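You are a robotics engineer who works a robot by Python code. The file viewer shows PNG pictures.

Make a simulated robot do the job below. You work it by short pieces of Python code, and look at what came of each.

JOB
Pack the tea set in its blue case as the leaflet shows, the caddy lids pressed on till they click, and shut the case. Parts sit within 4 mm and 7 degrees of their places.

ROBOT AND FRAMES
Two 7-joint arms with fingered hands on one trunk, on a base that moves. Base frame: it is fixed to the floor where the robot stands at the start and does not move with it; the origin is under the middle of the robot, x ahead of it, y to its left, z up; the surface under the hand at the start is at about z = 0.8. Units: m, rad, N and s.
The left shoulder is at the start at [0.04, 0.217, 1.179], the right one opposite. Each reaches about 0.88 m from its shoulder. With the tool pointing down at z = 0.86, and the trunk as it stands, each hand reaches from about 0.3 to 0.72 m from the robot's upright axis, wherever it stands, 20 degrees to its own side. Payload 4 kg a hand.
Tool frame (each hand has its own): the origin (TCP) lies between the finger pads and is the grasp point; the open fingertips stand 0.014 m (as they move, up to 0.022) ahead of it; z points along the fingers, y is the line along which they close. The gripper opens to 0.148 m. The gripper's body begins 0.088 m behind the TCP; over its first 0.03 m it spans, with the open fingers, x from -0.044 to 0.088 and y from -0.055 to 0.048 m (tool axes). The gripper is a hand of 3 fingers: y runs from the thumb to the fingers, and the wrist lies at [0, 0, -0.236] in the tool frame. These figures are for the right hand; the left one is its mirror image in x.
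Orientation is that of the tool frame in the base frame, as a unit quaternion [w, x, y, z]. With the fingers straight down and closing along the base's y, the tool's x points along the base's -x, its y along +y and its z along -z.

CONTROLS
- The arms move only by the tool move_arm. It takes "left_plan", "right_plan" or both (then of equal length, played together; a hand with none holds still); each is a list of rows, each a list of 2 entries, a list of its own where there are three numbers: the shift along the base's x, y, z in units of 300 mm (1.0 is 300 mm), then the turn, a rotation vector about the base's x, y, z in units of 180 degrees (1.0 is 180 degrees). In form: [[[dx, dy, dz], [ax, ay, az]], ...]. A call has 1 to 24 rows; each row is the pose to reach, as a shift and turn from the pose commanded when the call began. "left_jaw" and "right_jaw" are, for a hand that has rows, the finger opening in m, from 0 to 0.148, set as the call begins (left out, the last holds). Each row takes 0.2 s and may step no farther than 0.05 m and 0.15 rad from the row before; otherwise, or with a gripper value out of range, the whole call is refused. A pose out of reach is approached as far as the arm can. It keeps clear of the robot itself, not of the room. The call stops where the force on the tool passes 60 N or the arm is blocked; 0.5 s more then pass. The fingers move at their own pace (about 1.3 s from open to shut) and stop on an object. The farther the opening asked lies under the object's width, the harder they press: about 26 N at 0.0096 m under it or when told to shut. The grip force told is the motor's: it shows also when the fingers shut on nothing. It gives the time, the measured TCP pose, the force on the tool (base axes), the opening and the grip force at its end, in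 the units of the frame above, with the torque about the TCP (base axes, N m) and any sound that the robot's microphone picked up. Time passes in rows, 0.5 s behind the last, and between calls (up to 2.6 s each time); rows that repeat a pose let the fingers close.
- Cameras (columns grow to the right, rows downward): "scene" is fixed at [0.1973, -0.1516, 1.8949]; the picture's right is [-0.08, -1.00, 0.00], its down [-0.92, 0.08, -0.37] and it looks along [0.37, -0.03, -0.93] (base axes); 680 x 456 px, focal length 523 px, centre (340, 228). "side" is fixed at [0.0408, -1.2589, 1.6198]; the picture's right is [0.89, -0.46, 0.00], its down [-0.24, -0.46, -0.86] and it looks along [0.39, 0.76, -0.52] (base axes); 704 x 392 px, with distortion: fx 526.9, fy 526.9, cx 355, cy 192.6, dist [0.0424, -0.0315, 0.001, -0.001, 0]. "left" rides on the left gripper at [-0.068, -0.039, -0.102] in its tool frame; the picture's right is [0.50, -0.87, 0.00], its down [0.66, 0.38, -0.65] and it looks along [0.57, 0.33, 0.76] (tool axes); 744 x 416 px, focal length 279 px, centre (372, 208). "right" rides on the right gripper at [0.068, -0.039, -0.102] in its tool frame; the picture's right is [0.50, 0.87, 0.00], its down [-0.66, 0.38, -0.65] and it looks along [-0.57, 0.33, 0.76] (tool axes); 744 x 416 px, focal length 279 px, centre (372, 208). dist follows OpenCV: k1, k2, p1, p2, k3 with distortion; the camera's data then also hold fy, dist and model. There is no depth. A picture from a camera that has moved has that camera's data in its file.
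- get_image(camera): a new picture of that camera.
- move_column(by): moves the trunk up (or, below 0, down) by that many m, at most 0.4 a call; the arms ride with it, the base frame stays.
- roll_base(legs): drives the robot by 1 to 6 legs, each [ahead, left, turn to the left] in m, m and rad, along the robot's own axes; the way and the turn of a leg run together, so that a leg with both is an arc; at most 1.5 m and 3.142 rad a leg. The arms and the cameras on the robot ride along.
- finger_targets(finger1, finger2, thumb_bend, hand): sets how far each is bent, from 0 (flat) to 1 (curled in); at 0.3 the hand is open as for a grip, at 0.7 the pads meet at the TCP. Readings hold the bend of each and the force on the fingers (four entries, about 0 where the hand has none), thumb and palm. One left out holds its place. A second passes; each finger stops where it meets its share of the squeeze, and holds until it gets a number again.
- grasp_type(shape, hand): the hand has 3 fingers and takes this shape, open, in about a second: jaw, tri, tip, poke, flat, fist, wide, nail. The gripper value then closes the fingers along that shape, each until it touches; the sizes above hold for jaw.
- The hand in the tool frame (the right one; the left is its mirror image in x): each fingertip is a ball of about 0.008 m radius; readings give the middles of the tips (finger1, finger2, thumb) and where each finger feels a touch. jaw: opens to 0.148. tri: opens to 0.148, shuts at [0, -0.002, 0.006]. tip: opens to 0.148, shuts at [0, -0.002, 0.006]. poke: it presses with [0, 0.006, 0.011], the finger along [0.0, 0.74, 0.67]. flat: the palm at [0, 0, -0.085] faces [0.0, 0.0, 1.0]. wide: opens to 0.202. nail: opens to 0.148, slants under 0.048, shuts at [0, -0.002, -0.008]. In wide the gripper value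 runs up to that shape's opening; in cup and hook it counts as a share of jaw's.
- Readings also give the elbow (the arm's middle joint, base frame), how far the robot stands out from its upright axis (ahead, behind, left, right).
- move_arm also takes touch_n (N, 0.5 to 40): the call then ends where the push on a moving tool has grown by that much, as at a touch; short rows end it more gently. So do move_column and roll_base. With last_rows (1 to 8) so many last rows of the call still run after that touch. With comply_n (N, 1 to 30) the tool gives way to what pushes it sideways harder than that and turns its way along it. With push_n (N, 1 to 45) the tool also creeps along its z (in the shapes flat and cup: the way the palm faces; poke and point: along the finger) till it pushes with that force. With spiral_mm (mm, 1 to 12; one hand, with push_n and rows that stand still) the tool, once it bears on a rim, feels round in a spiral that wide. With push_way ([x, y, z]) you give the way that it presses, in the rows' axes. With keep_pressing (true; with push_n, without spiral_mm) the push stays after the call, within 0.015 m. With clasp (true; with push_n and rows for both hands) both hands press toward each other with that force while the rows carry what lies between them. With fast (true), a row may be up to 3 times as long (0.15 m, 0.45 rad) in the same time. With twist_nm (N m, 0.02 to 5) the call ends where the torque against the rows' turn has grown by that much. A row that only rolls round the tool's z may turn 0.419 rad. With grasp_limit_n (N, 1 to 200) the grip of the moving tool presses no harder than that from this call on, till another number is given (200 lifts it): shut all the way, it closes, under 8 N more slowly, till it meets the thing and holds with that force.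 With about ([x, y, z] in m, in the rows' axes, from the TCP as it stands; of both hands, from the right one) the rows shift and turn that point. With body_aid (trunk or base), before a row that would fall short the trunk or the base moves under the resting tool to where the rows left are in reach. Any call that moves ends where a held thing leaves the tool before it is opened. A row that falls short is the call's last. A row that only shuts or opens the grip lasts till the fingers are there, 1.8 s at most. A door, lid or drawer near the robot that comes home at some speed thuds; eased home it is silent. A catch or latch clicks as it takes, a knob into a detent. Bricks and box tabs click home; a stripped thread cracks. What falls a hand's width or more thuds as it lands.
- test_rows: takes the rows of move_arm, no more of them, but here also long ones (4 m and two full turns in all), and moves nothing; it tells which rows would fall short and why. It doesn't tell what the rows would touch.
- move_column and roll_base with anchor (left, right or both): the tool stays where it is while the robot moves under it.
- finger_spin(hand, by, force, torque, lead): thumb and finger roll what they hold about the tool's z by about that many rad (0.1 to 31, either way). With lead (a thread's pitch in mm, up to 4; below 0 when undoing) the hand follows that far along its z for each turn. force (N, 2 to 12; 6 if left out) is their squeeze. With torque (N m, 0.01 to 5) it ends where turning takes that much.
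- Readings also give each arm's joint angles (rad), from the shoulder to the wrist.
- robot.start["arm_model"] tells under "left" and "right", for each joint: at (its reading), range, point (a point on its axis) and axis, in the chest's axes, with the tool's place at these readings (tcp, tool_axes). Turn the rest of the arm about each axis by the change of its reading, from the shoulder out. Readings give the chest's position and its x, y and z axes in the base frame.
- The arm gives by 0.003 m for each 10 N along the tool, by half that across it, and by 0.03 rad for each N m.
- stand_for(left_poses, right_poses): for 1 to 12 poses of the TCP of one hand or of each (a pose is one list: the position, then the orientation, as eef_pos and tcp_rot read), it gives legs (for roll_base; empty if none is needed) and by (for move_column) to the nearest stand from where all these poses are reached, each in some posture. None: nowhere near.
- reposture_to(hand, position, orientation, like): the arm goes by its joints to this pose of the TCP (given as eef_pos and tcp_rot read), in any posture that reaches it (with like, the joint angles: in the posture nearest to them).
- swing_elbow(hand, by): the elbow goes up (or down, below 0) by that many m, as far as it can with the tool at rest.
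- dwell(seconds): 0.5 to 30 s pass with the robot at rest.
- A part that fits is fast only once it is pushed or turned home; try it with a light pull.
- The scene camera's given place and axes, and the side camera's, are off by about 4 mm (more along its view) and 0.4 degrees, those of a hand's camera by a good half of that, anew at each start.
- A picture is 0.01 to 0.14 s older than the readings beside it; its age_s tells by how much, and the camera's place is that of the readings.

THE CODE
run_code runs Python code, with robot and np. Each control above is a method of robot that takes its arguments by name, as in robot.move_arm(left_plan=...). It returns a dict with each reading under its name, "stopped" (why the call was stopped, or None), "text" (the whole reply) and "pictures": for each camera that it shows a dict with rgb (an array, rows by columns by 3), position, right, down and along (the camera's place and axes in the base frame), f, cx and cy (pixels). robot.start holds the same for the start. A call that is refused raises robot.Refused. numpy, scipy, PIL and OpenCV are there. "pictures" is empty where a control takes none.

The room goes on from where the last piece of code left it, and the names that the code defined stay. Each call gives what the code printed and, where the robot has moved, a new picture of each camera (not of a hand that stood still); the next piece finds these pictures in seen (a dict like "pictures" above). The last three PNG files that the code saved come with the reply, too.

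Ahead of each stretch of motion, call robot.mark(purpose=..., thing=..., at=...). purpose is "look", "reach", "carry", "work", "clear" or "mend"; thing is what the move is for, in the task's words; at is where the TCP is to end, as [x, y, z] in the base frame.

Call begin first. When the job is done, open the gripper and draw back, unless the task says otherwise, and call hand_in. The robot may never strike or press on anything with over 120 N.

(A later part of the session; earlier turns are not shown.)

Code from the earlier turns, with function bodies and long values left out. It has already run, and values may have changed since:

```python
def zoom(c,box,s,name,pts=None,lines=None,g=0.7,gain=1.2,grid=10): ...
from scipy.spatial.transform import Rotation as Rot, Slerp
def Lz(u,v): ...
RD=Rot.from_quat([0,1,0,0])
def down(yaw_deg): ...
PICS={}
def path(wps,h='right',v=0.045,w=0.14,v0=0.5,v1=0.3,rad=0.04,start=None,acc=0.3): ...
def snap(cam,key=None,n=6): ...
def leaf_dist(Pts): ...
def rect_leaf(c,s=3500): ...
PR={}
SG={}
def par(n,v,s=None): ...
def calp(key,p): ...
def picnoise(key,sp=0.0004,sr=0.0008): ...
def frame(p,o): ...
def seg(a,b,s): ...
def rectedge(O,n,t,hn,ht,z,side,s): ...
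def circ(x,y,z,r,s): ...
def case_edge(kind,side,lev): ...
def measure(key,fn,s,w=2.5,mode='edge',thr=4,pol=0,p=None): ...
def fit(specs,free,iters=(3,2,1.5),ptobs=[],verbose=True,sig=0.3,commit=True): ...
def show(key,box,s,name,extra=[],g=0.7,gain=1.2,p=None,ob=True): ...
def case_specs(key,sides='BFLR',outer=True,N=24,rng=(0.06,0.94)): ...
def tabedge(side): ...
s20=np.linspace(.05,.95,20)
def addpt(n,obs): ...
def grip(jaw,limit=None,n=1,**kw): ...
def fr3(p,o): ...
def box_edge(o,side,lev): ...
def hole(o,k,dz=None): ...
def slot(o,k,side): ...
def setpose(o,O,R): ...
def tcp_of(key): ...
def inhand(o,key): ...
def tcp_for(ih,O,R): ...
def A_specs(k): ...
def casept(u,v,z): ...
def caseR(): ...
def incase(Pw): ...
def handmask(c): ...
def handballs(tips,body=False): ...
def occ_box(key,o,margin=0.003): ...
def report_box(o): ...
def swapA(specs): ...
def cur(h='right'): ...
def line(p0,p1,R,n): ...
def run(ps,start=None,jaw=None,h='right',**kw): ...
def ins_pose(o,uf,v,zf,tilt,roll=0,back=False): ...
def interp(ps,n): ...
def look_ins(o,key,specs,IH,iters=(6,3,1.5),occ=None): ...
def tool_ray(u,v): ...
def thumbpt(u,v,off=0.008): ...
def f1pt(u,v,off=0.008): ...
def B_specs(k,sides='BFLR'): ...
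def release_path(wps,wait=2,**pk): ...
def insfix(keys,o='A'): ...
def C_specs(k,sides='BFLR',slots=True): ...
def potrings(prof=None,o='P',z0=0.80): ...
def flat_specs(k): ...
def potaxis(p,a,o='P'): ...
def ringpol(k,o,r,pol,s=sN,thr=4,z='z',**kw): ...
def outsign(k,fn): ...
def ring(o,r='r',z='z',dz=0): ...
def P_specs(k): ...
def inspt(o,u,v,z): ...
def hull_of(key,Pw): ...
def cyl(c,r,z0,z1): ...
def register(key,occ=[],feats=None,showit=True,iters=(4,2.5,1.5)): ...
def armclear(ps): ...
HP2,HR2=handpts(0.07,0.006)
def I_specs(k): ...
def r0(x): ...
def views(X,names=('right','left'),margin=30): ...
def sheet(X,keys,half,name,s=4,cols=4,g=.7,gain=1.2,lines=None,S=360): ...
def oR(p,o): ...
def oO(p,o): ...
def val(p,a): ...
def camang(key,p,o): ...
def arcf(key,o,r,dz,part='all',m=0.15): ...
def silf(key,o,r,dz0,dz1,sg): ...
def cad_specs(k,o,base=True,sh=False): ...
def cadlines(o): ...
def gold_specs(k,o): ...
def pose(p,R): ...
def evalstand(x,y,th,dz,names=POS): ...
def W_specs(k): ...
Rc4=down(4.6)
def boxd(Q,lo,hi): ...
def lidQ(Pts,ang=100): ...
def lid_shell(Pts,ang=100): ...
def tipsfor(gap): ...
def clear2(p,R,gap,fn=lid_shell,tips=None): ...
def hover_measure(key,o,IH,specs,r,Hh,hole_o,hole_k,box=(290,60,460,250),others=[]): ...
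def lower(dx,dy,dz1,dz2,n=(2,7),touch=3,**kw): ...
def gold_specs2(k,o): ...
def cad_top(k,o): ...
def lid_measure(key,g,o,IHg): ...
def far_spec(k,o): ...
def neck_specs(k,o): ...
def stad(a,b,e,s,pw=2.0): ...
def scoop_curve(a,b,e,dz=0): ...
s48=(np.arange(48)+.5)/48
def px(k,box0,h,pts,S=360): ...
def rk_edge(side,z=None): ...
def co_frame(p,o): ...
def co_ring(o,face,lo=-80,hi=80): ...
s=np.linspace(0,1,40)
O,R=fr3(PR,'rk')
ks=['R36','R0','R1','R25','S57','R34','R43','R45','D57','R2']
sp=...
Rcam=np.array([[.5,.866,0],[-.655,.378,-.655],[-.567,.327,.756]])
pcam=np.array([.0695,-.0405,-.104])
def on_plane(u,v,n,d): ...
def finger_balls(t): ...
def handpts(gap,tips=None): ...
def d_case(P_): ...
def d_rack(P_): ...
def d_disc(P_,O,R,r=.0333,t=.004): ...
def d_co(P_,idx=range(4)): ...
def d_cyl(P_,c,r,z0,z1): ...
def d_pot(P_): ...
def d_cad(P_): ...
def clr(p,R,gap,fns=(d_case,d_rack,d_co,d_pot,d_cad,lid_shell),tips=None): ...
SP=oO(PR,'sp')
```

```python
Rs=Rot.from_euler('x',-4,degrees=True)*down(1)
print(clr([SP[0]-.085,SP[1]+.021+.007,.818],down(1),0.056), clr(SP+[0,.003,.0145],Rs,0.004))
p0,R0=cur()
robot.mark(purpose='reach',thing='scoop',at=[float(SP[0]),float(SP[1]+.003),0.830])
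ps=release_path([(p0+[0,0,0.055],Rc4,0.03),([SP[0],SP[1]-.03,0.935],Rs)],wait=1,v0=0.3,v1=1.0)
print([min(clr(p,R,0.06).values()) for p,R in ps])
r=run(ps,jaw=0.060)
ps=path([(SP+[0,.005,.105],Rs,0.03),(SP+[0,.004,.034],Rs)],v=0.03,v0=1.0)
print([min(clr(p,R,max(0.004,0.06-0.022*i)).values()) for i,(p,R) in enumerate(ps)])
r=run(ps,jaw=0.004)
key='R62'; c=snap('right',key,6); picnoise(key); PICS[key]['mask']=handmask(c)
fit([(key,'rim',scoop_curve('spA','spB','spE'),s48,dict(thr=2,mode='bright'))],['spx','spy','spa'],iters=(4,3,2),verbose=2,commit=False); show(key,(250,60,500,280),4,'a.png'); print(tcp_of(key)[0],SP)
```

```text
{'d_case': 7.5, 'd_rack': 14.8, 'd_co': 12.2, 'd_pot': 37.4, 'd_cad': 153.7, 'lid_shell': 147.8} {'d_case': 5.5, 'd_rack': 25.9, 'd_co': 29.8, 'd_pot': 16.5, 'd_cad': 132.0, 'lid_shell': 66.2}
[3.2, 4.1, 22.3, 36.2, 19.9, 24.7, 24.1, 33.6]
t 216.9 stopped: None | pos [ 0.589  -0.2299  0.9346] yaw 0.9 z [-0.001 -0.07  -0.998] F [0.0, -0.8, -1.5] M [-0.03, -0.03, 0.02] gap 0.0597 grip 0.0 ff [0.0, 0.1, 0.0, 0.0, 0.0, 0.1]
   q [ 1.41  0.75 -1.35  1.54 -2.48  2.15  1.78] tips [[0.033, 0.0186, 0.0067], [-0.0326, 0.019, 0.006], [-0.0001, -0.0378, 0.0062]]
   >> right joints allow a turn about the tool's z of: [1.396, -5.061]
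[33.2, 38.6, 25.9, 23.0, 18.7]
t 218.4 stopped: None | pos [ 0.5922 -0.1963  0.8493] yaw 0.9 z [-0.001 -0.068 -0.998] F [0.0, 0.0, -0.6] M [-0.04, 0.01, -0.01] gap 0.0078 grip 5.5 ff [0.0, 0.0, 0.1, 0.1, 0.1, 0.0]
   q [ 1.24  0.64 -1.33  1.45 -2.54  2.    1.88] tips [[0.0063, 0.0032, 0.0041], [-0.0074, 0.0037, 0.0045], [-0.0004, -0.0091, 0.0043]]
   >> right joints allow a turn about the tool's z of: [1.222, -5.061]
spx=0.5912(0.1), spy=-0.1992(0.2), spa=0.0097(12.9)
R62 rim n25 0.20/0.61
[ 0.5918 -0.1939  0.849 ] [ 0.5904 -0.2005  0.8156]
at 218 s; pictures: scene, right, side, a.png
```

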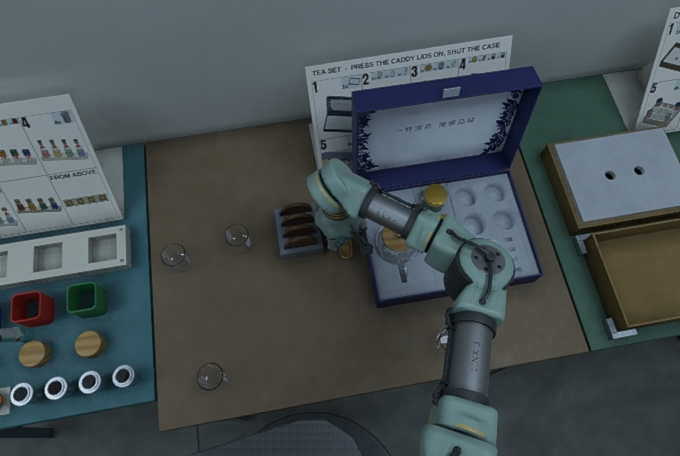

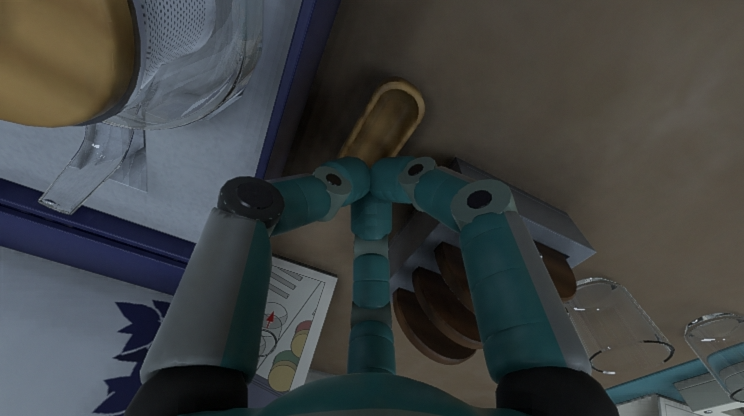

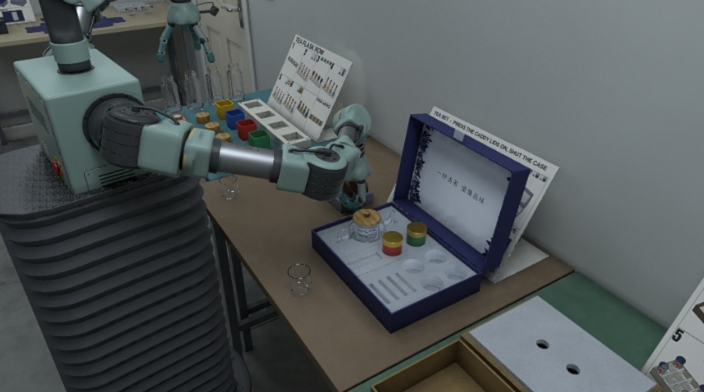

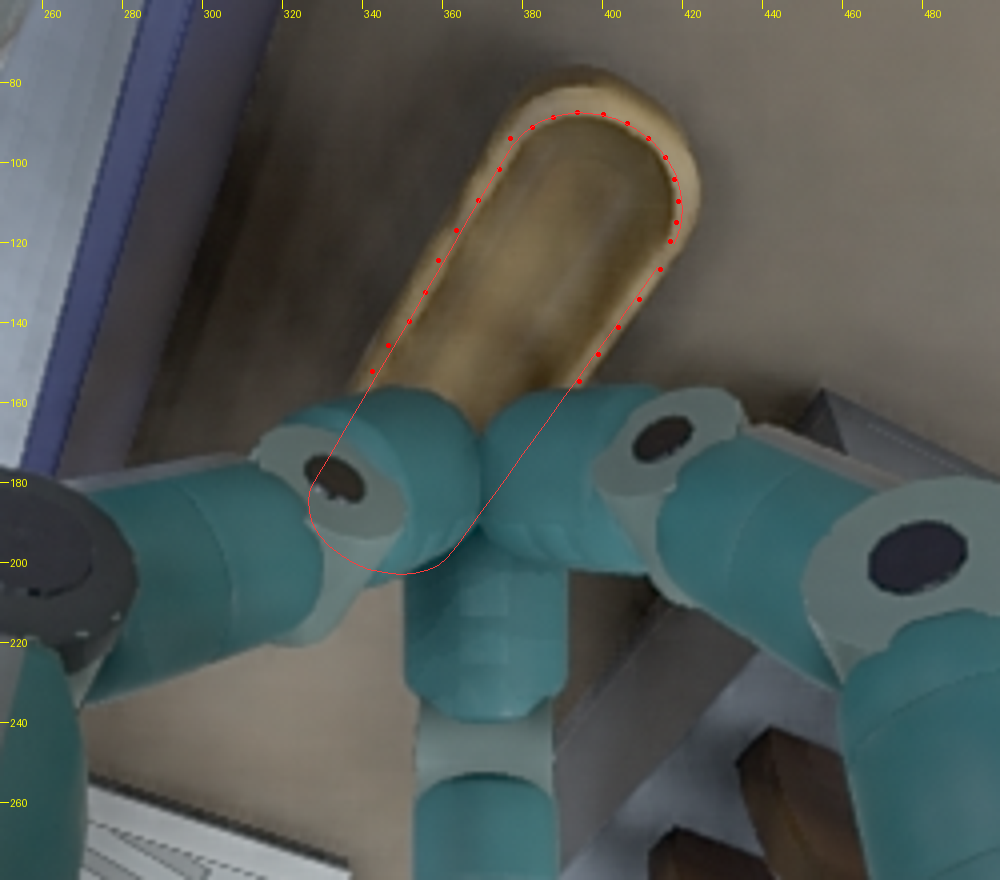

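```python
r=lower(-0.0005,-0.0018,0.010,0.026,n=(2,4),touch=2.5)
key='R63'; c=snap('right',key,4); picnoise(key); zoom(c,(250,60,500,280),4,'a.png',grid=20); print(tcp_of(key)[0])
```

```text
t 220.3 stopped: stopped in row 6 (right hand): the force on the tool changed by as much as was asked; the commanded pose now lies on the row's line, as far along as the tool got | pos [ 0.5917 -0.1987  0.8303] yaw 0.9 z [-0.001 -0.068 -0.998] F [-0.1, 0.4, 1.0] M [-0.04, -0.02, 0.0] gap 0.0038 grip 0.1 ff [0.3, 0.4, 0.0, 0.0, 0.5, 0.0]
   q [ 1.2   0.64 -1.32  1.43 -2.54  1.96  1.88] tips [[0.0073, 0.0048, 0.0057], [-0.0088, 0.0059, 0.0063], [0.0002, -0.009, 0.0056]]
   >> right_touch: [[0.0089, 0.0097, 0.0125], [-0.0074, 0.0098, 0.0135], [0.0044, -0.0105, 0.0138]] | right joints allow a turn about the tool's z of: [1.222, -5.061] | stopped in row 6 (right hand): the force on the tool changed by as much as was asked; the commanded pose now lies on the row's line, as far along as the tool got
moved [-0.0005 -0.0024 -0.019 ]
[ 0.5922 -0.1979  0.8282]
at 220 s; pictures: scene, right, side, a.png
```

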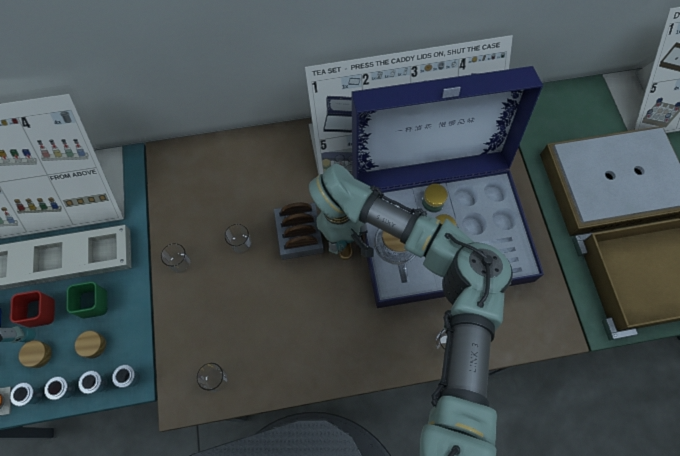

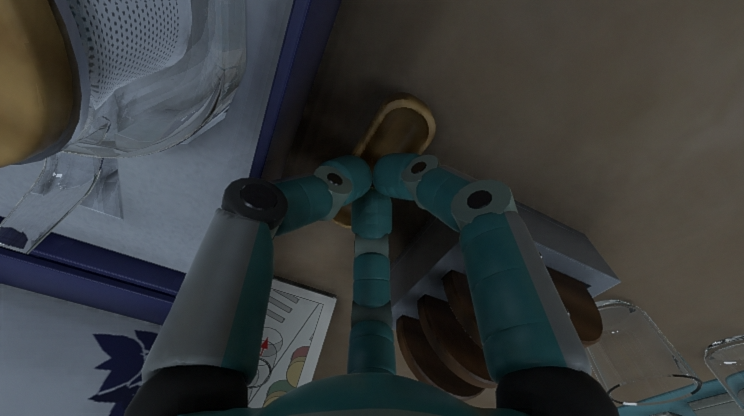

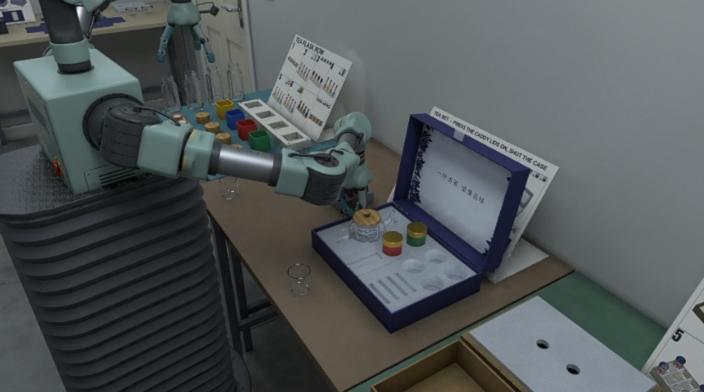

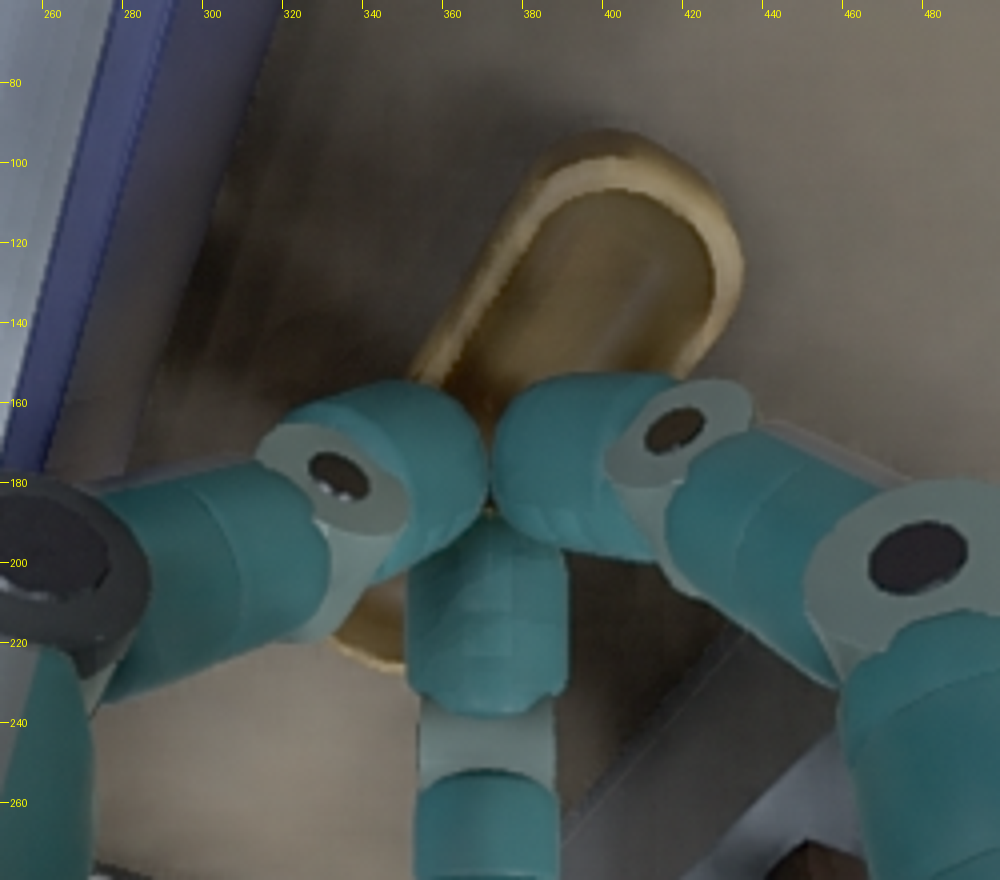

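```python
p0,R0=cur()
robot.mark(purpose='work',thing='scoop',at=[float(p0[0]-.085),float(p0[1]+.022),0.829])
ps=path([(p0+[-.085,.022,0],R0)],v=0.014,v0=0.4,v1=0.4)
r=run(ps,push_n=3,push_way=[0,0,-1])
key='R64'; c=snap('right',key,6); picnoise(key); PICS[key]['mask']=handmask(c); snap('side','D64',4)
pt=tcp_of(key)[0]; d=pt-tcp_of('R63')[0]; PR['spx']=.5912+d[0]; PR['spy']=-.1995+d[1]
fit([(key,'rim',scoop_curve('spA','spB','spE'),s48,dict(thr=2,mode='bright'))],['spx','spy','spa'],iters=(4,3,2),verbose=2); show(key,(250,60,500,280),4,'a.png'); print(pt)
```

```text
t 222.8 stopped: None | pos [ 0.5054 -0.1743  0.8289] yaw 0.9 z [ 0.005 -0.068 -0.998] F [0.3, -0.6, 3.4] M [-0.01, -0.02, -0.01] gap 0.0044 grip 0.0 ff [1.6, 1.3, 0.0, 0.0, 1.9, 0.1]
   q [ 1.14  0.7  -1.33  1.81 -2.61  2.04  2.13] tips [[0.0095, 0.0041, 0.0063], [-0.0071, 0.0054, 0.0064], [-0.0004, -0.0099, 0.0055]]
   >> right_touch: [[0.009, 0.0098, 0.0122], [-0.0078, 0.01, 0.0126], [-0.0052, -0.0116, 0.0139]] | right joints allow a turn about the tool's z of: [1.047, -5.585]
spx=0.5067(0.1), spy=-0.1760(0.3), spa=0.0135(12.1)
R64 rim n22 -0.15/0.31
[ 0.506  -0.1738  0.8289]
at 223 s; pictures: scene, right, side, a.png
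```

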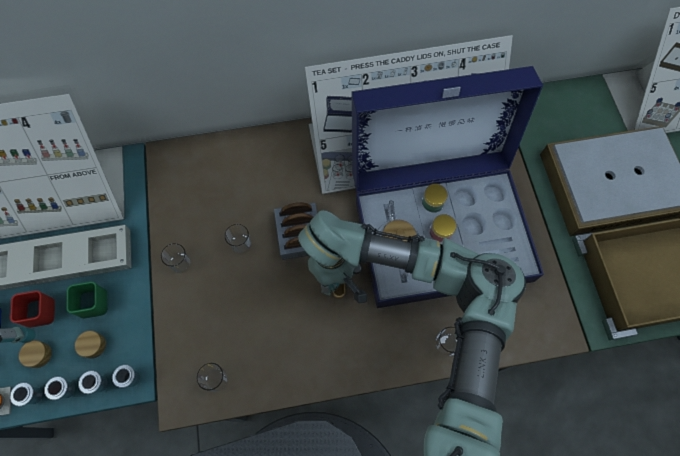

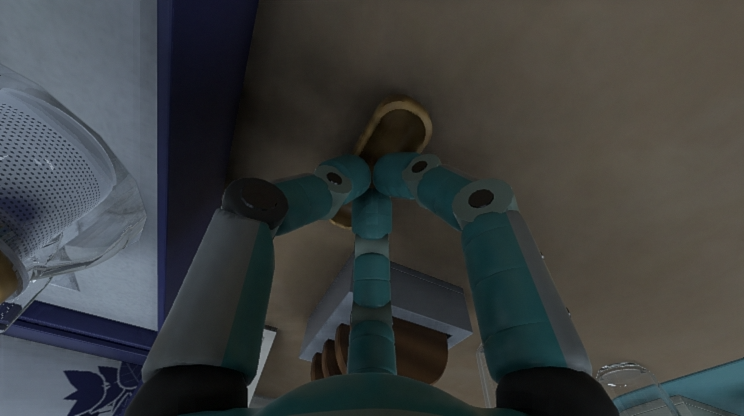

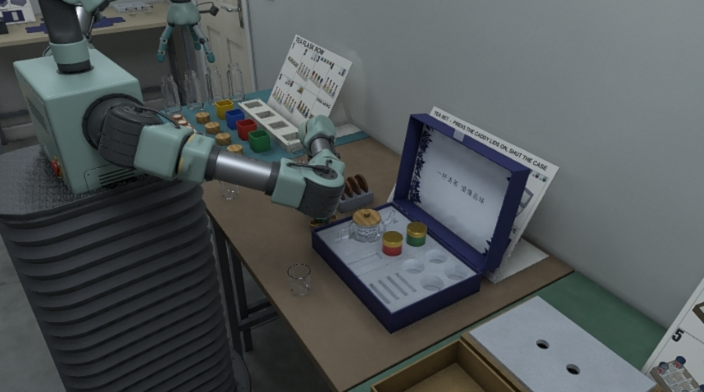

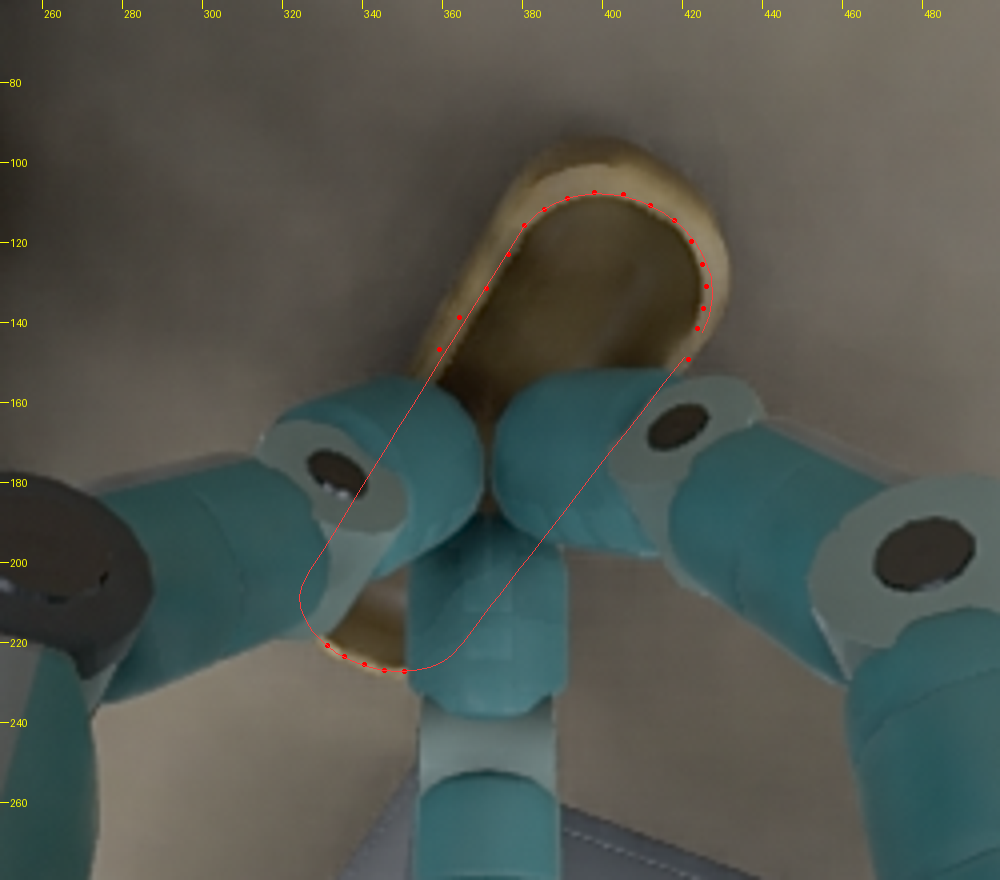

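```python
p0,R0=cur(); pt=tcp_of('R64')[0]; SP=oO(PR,'sp'); Rg=down(1.0)
tgt=np.array([SP[0]-.0005,SP[1]+.0065,0.817]); print(clr(tgt,Rg,0.064))
robot.mark(purpose='reach',thing='scoop',at=[float(x) for x in tgt])
d=tgt-pt
r=run(interp([(p0,R0),(p0+[0,0,.008],Rg)],[2]))
p1,R1=cur()
K=[(p1,R1),(p1+[d[0],d[1],0.001],Rg),(p1+[d[0],d[1],d[2]-.0075],Rg)]
r=run(interp(K,[2,4]),jaw=0.064,touch_n=2.5)
key='R65'; c=snap('right',key,6); picnoise(key); PICS[key]['mask']=handmask(c)
fit([(key,'rim',scoop_curve('spA','spB','spE'),s48,dict(thr=2,mode='bright'))],['spx','spy','spa'],iters=(4,3,2),verbose=2); show(key,(250,60,500,280),4,'a.png'); print(tcp_of(key)[0])
```

```text
{'d_case': 8.2, 'd_rack': 11.3, 'd_co': 8.8, 'd_pot': 37.6, 'd_cad': 154.2, 'lid_shell': 148.2}
t 223.6 stopped: None | pos [ 0.5056 -0.1753  0.8349] yaw 1.0 z [-0.006 -0.004 -1.   ] F [-0.1, 0.4, -0.3] M [0.0, 0.02, 0.02] gap 0.0038 grip 0.0 ff [0.0, 0.0, 0.0, 0.0, 0.1, 0.0]
   q [ 1.11  0.73 -1.28  1.82 -2.56  2.    2.12] tips [[0.0094, 0.006, 0.0054], [-0.0092, 0.0061, 0.0063], [0.0003, -0.0107, 0.0064]]
   >> right joints allow a turn about the tool's z of: [1.047, -5.585]
t 226.0 stopped: None | pos [ 0.5045 -0.1715  0.8151] yaw 0.9 z [-0.004  0.006 -1.   ] F [0.4, -0.1, 0.0] M [-0.02, 0.0, 0.0] gap 0.0635 grip 0.1 ff [0.1, 0.1, 0.0, 0.0, 0.1, 0.1]
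   q [ 1.07  0.72 -1.27  1.8  -2.58  1.96  2.13] tips [[0.0351, 0.0199, 0.0059], [-0.0344, 0.0204, 0.006], [0.0006, -0.0397, 0.0061]]
   >> right joints allow a turn about the tool's z of: [1.047, -5.585]
spx=0.5079(0.1), spy=-0.1764(0.1), spa=0.0252(4.4)
R65 rim n45 0.13/0.29
[ 0.5068 -0.1713  0.8164]
at 226 s; pictures: scene, right, side, a.png
```

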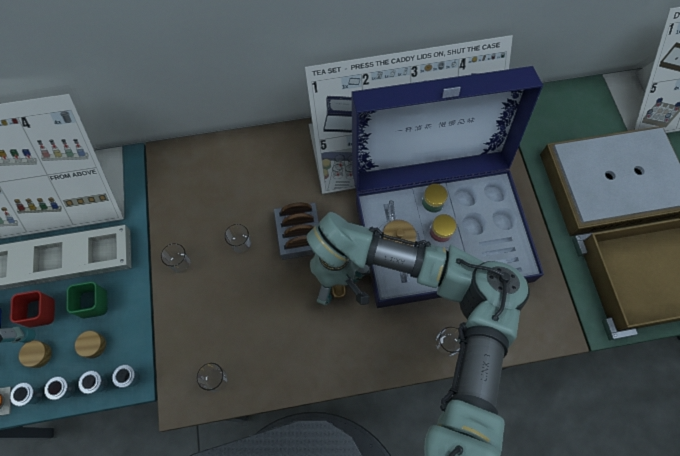

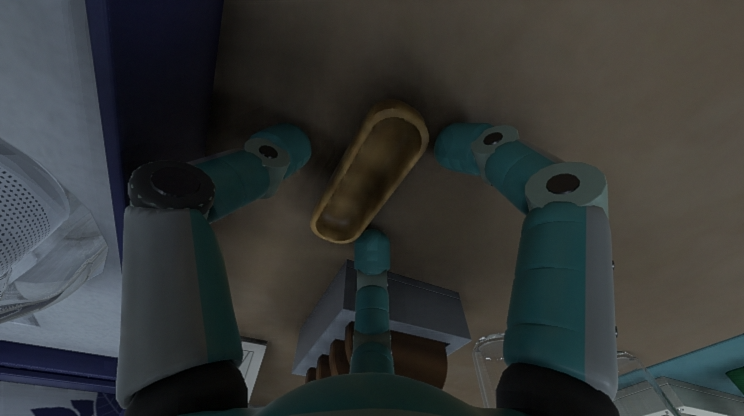

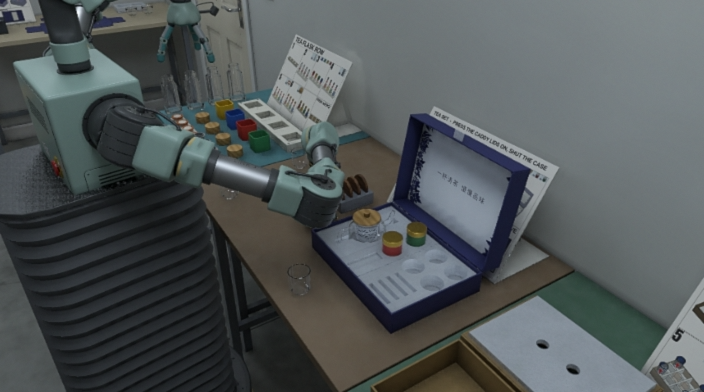

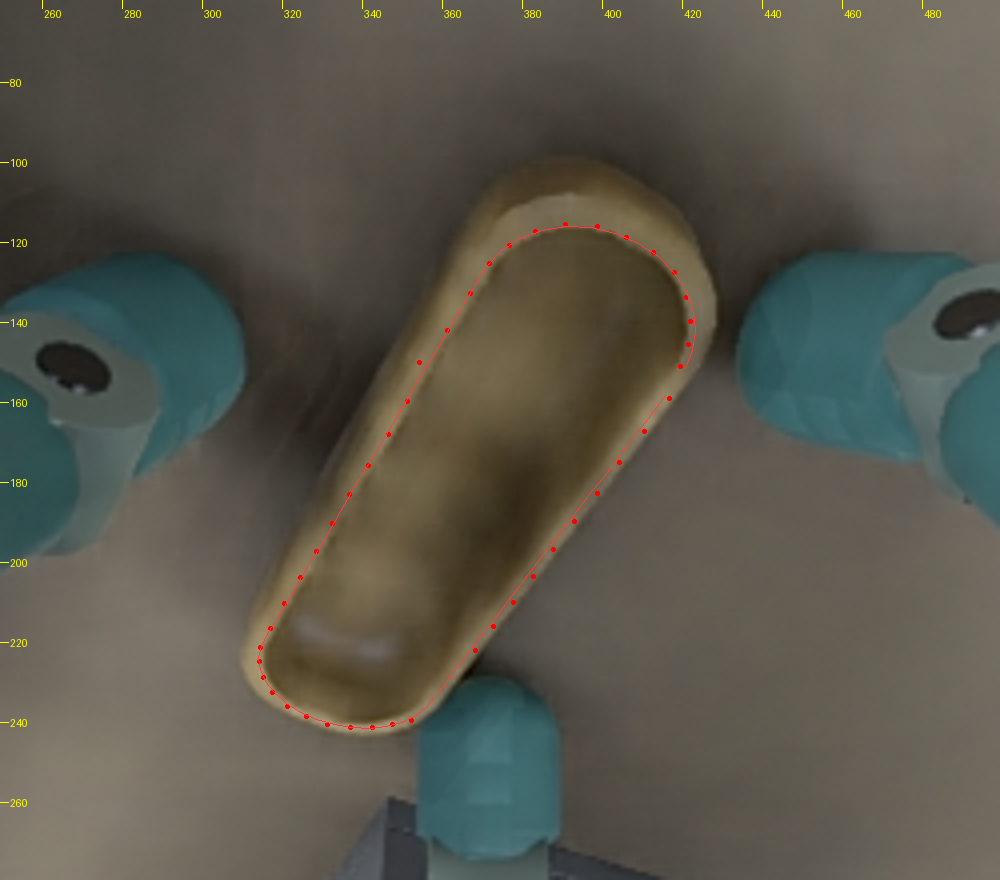

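```python
r=run([(cur()[0]+[0.0006,0,0.0004*(i+1)],cur()[1]) for i in range(3)],jaw=0.0,grasp_limit_n=8)
key='R66'; c=snap('right',key,6); picnoise(key); PICS[key]['mask']=handmask(c); zoom(c,(250,60,500,280),4,'a.png',grid=20)
```

```text
t 228.0 stopped: None | pos [ 0.5068 -0.1719  0.8182] yaw 0.9 z [-0.004  0.006 -1.   ] F [0.1, 0.0, 0.7] M [-0.02, 0.0, 0.02] gap 0.0339 grip 8.6 ff [4.0, 3.8, 0.0, 0.1, 7.9, 0.0]
   q [ 1.08  0.72 -1.27  1.8  -2.58  1.96  2.13] tips [[0.0153, 0.0118, 0.0041], [-0.0148, 0.0113, 0.0025], [0.0007, -0.0257, 0.006]]
   >> right_touch: [[0.0148, 0.0071, 0.008], [-0.0152, 0.0069, 0.0052], [-0.0004, -0.02, 0.0058]] | right joints allow a turn about the tool's z of: [1.047, -5.585]
at 228 s; pictures: scene, right, side, a.png
```

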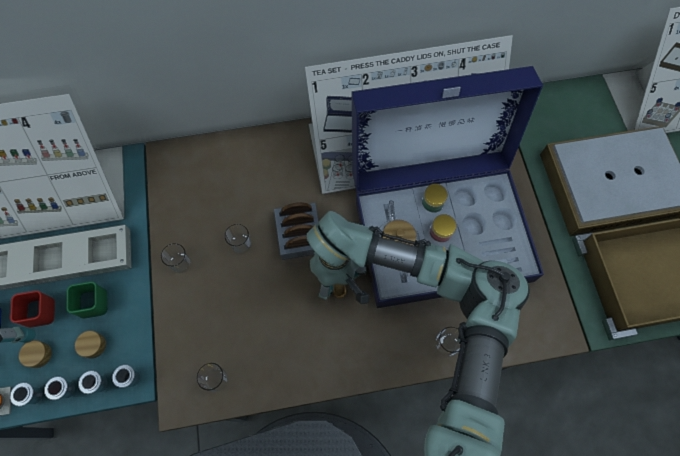

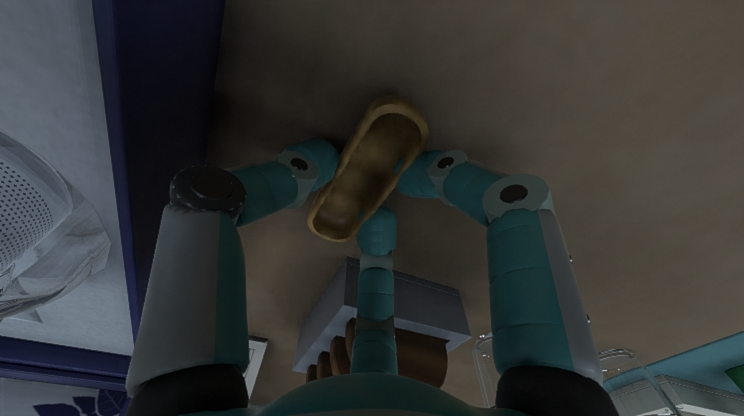

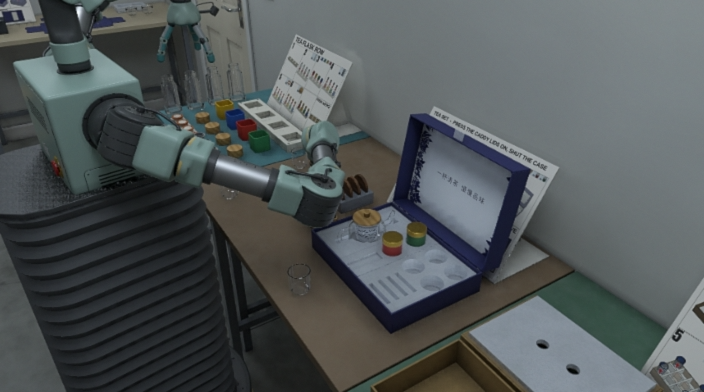

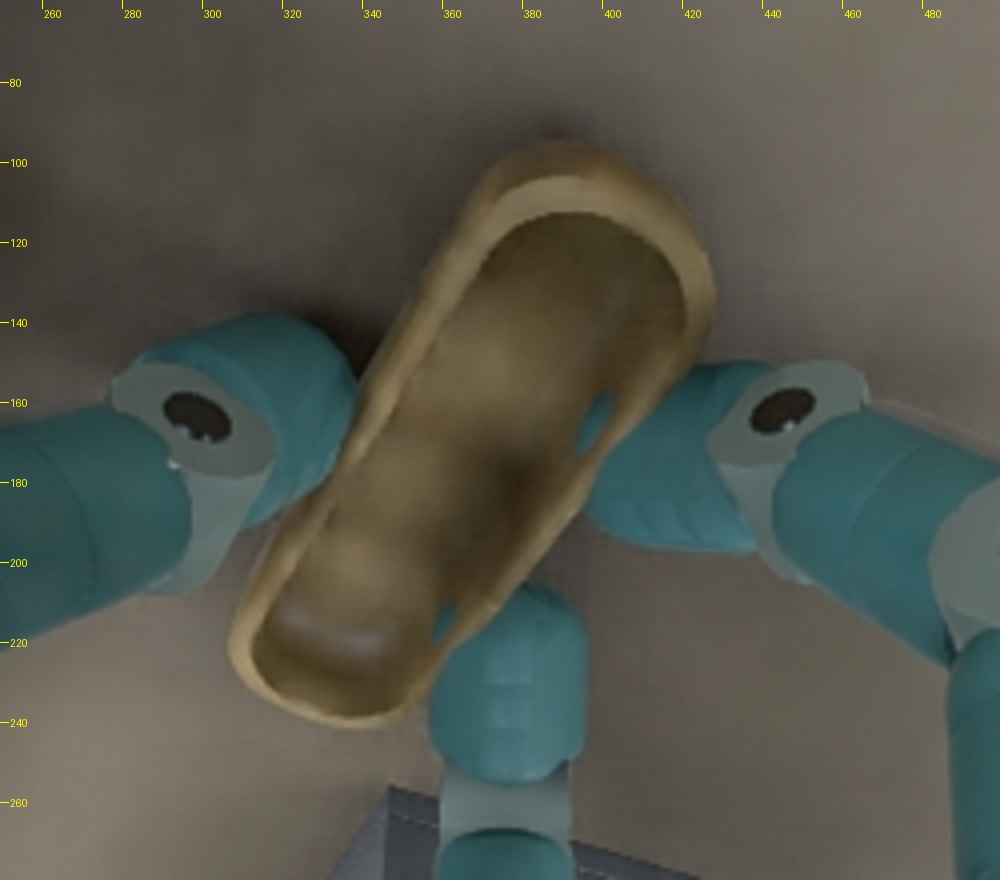

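```python
for n,v in dict(spAi=.0375,spBi=.0108,spEi=.010,spAo=.0405,spBo=.0135,spEo=.012).items(): par(n,v)
SG['sprx']=(0,.15); SG['spry']=(0,.05)
def sp_specs(k): return [(k,'in',scoop_curve('spAi','spBi','spEi'),s48,dict(thr=2,pol=PI)),(k,'out',scoop_curve('spAo','spBo','spEo',.0004),s48,dict(thr=1.5,pol=-PI,sig=.6))]
for PI in(1,-1): print(PI,len(measure('R65',scoop_curve('spAi','spBi','spEi'),s48,w=2,thr=2,pol=PI)))
PI=1 if len(measure('R65',scoop_curve('spAi','spBi','spEi'),s48,w=2,thr=2,pol=1))>len(measure('R65',scoop_curve('spAi','spBi','spEi'),s48,w=2,thr=2,pol=-1)) else -1
fit(sp_specs('R65'),['spx','spy','spa','spAi','spBi','spEi','spAo','spBo','spEo'],iters=(3,2,1.5),verbose=2); show('R65',(290,80,450,260),5,'b.png')
fit(sp_specs('R66'),['spx','spy','spz','spa','sprx','spry'],iters=(5,3,2,1.5),verbose=2); show('R66',(290,80,450,260),5,'a.png')
IHs=inhand('sp','R66'); print(IHs[0],np.degrees((IHs[1]*RD.inv()).as_rotvec()))
sheet(inspt('A',-.07,0,.845),['R61','R60','R49','R47','S57','S41','D57','R36'],0.06,'c.png',lines=[slot('A','s1',sd)(PR,np.linspace(0,1,5)) for sd in 'FBLR'])
```

```text
1 6
-1 37
spx=0.5076(0.1), spy=-0.1767(0.1), spa=0.0249(3.2), spAi=0.0382(0.2), spBi=0.0112(0.1), spEi=0.0096(0.7), spAo=0.0413(0.3), spBo=0.0135(0.2), spEo=0.0113(1.4)
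R65 in n46 -0.01/0.11; R65 out n44 0.00/0.40
spx=0.5047(0.4), spy=-0.1783(0.3), spz=0.8181(0.9), spa=0.0186(7.6), sprx=0.0043(25.0), spry=0.0158(14.4)
R66 in n35 0.02/0.20; R66 out n26 -0.18/0.28
[ 0.0011 -0.0075 -0.0012] [-0.0613  0.7179 -0.0559]
at 228 s; pictures: b.png, a.png, c.png
```

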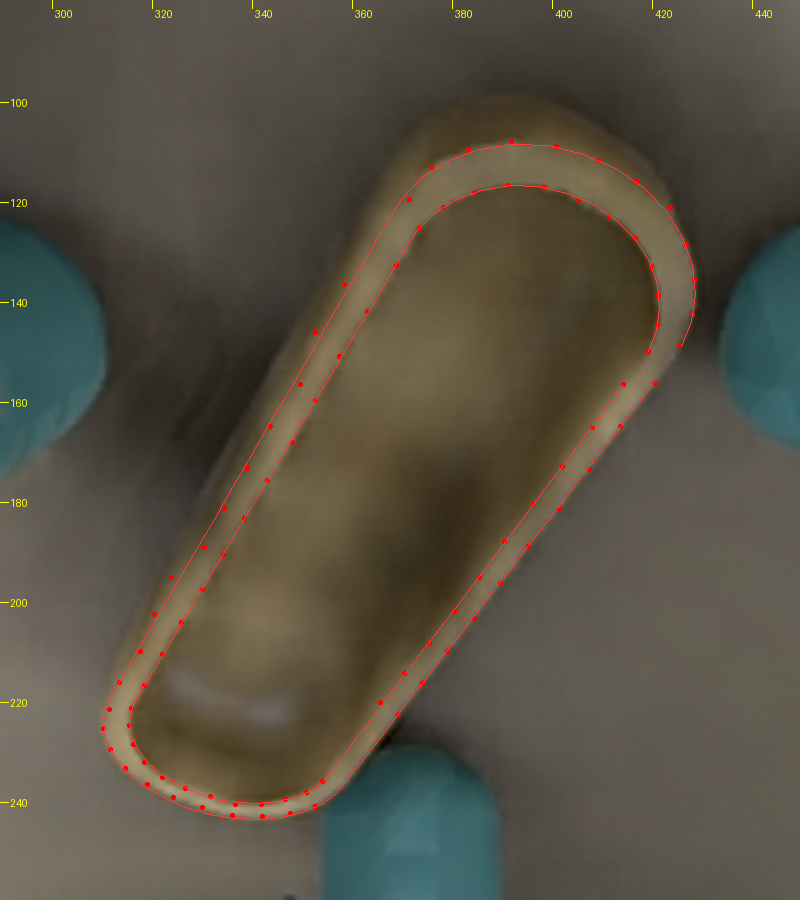

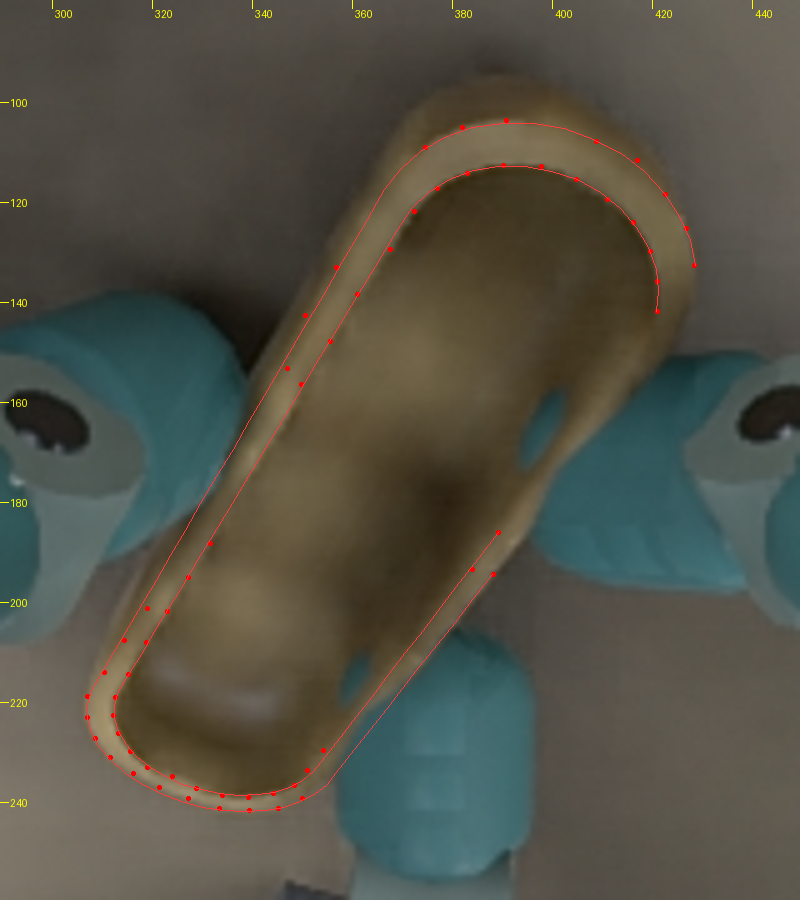

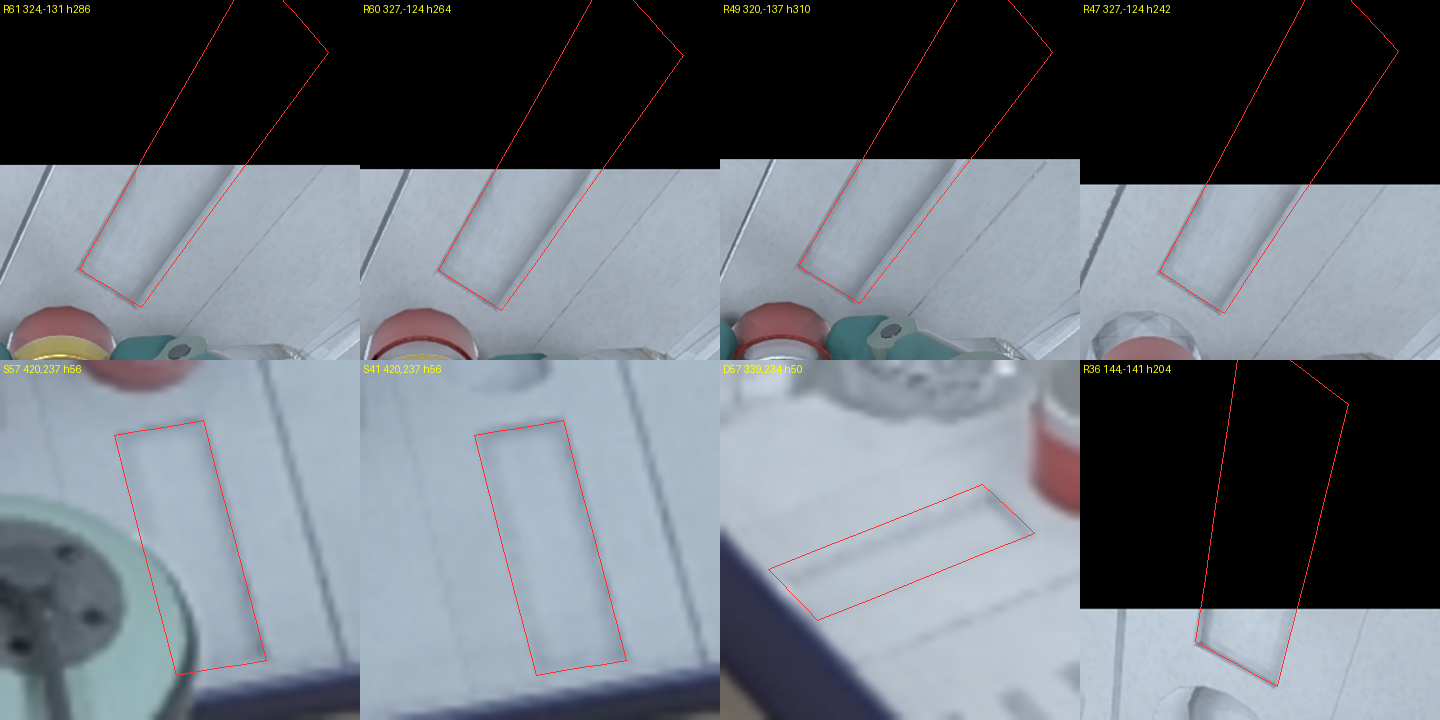

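```python
O,R=fr3(PR,'A'); setpose('A',O+R.apply([0,-0.0008,0]),R)
PR['s1u']=-.0705; PR['s1W']=.085
Ot=inspt('A',PR['s1u'],0,.845+.016+.008); Rt_=Rot.from_euler('z',PR['Aa'])
pT,RT=tcp_for(IHs,Ot,Rt_); RT=down(np.degrees(PR['Aa'])); print(pT)
p0,R0=cur()
robot.mark(purpose='carry',thing='scoop',at=[float(pT[0]),float(pT[1]),0.859])
wps=[(p0+[-.003,-.003,0.115],R0,0.05),([pT[0],pT[1]+.003,0.93],RT,0.035),(pT,RT)]
ps=path(wps,v=0.04,v0=0.2); print([min(clr(p,R,0.034).values()) for p,R in ps])
r=run(ps)
key='R67'; c=snap('right',key,6); picnoise(key); PICS[key]['mask']=handmask(c)
def scoop_measure(key):
    pt,Rt=tcp_of(key); setpose('sp',pt+Rt.apply(IHs[0]),Rt*IHs[1]); O,R=fr3(PR,'sp')
    occ=np.vstack([O+R.apply([x,y,z]) for x in(-.042,.042) for y in(-.0145,.0145) for z in(0,-.016)])
    register(key,[occ],showit=False)
    fit(sp_specs(key),['spx','spy','spz','spa','sprx','spry'],iters=(4,2.5,1.5),verbose=2)
    O,R=fr3(PR,'sp'); OA,RA=fr3(PR,'A'); print('scoop in insert frame',RA.inv().apply(O-OA),np.degrees(PR['spa']-PR['Aa']))
    show(key,(270,50,480,270),5,'a.png',extra=[slot('A','s1',sd)(PR,np.linspace(0,1,5)) for sd in 'FBLR'],g=.6)
scoop_measure(key); zoom(c,(270,50,480,270),5,'b.png',g=.6)
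```

```text
[ 0.5054 -0.4059  0.8678]
[17.0, 29.3, 47.3, 62.2, 52.7, 36.0, 27.0, 25.9, 36.5, 29.0, 21.0, 16.7]
t 231.6 stopped: None | pos [ 0.5065 -0.4067  0.8651] yaw 4.8 z [ 0.008  0.    -1.   ] F [-0.7, 0.1, 0.0] M [0.01, -0.01, -0.01] gap 0.0321 grip 7.7 ff [5.4, 5.3, 0.0, 0.0, 10.9, 0.0]
   q [ 1.09  1.25 -1.22  1.8  -2.31  1.79  1.66] tips [[0.0151, 0.0118, 0.0046], [-0.0158, 0.0108, 0.004], [0.0, -0.0272, 0.0056]]
   >> right_touch: [[0.0148, 0.0057, 0.0074], [-0.016, 0.0059, 0.0056], [0.0004, -0.0205, 0.0052]] | right joints allow a turn about the tool's z of: [1.396, -4.712]
R67c_0=0.0010(0.3), R67c_1=-0.0002(0.2), R67c_2=0.0000(0.2), R67c_3=0.0004(0.7), R67c_4=0.0008(0.8), R67c_5=0.0003(0.6)
R67c h2 n6 0.06/0.32; R67c q1 n27 -0.27/0.21; R67c q2 n6 0.16/0.29; R67c q3 n17 -0.69/0.27; R67c q4 n7 -0.50/0.40; R67c BB n14 0.05/0.03; R67c CB n20 -0.05/0.04; R67c BL n5 0.06/0.03; R67c coL n6 -0.82/0.11
spx=0.5069(0.4), spy=-0.4130(0.3), spz=0.8644(0.9), spa=0.0704(6.8), sprx=-0.0009(25.8), spry=0.0049(13.6)
R67 in n37 0.08/0.12; R67 out n30 -0.74/0.42
scoop in insert frame [-0.0684  0.0003  0.0194] -0.6974587829508943
at 232 s; pictures: scene, right, side, a.png, b.png
```

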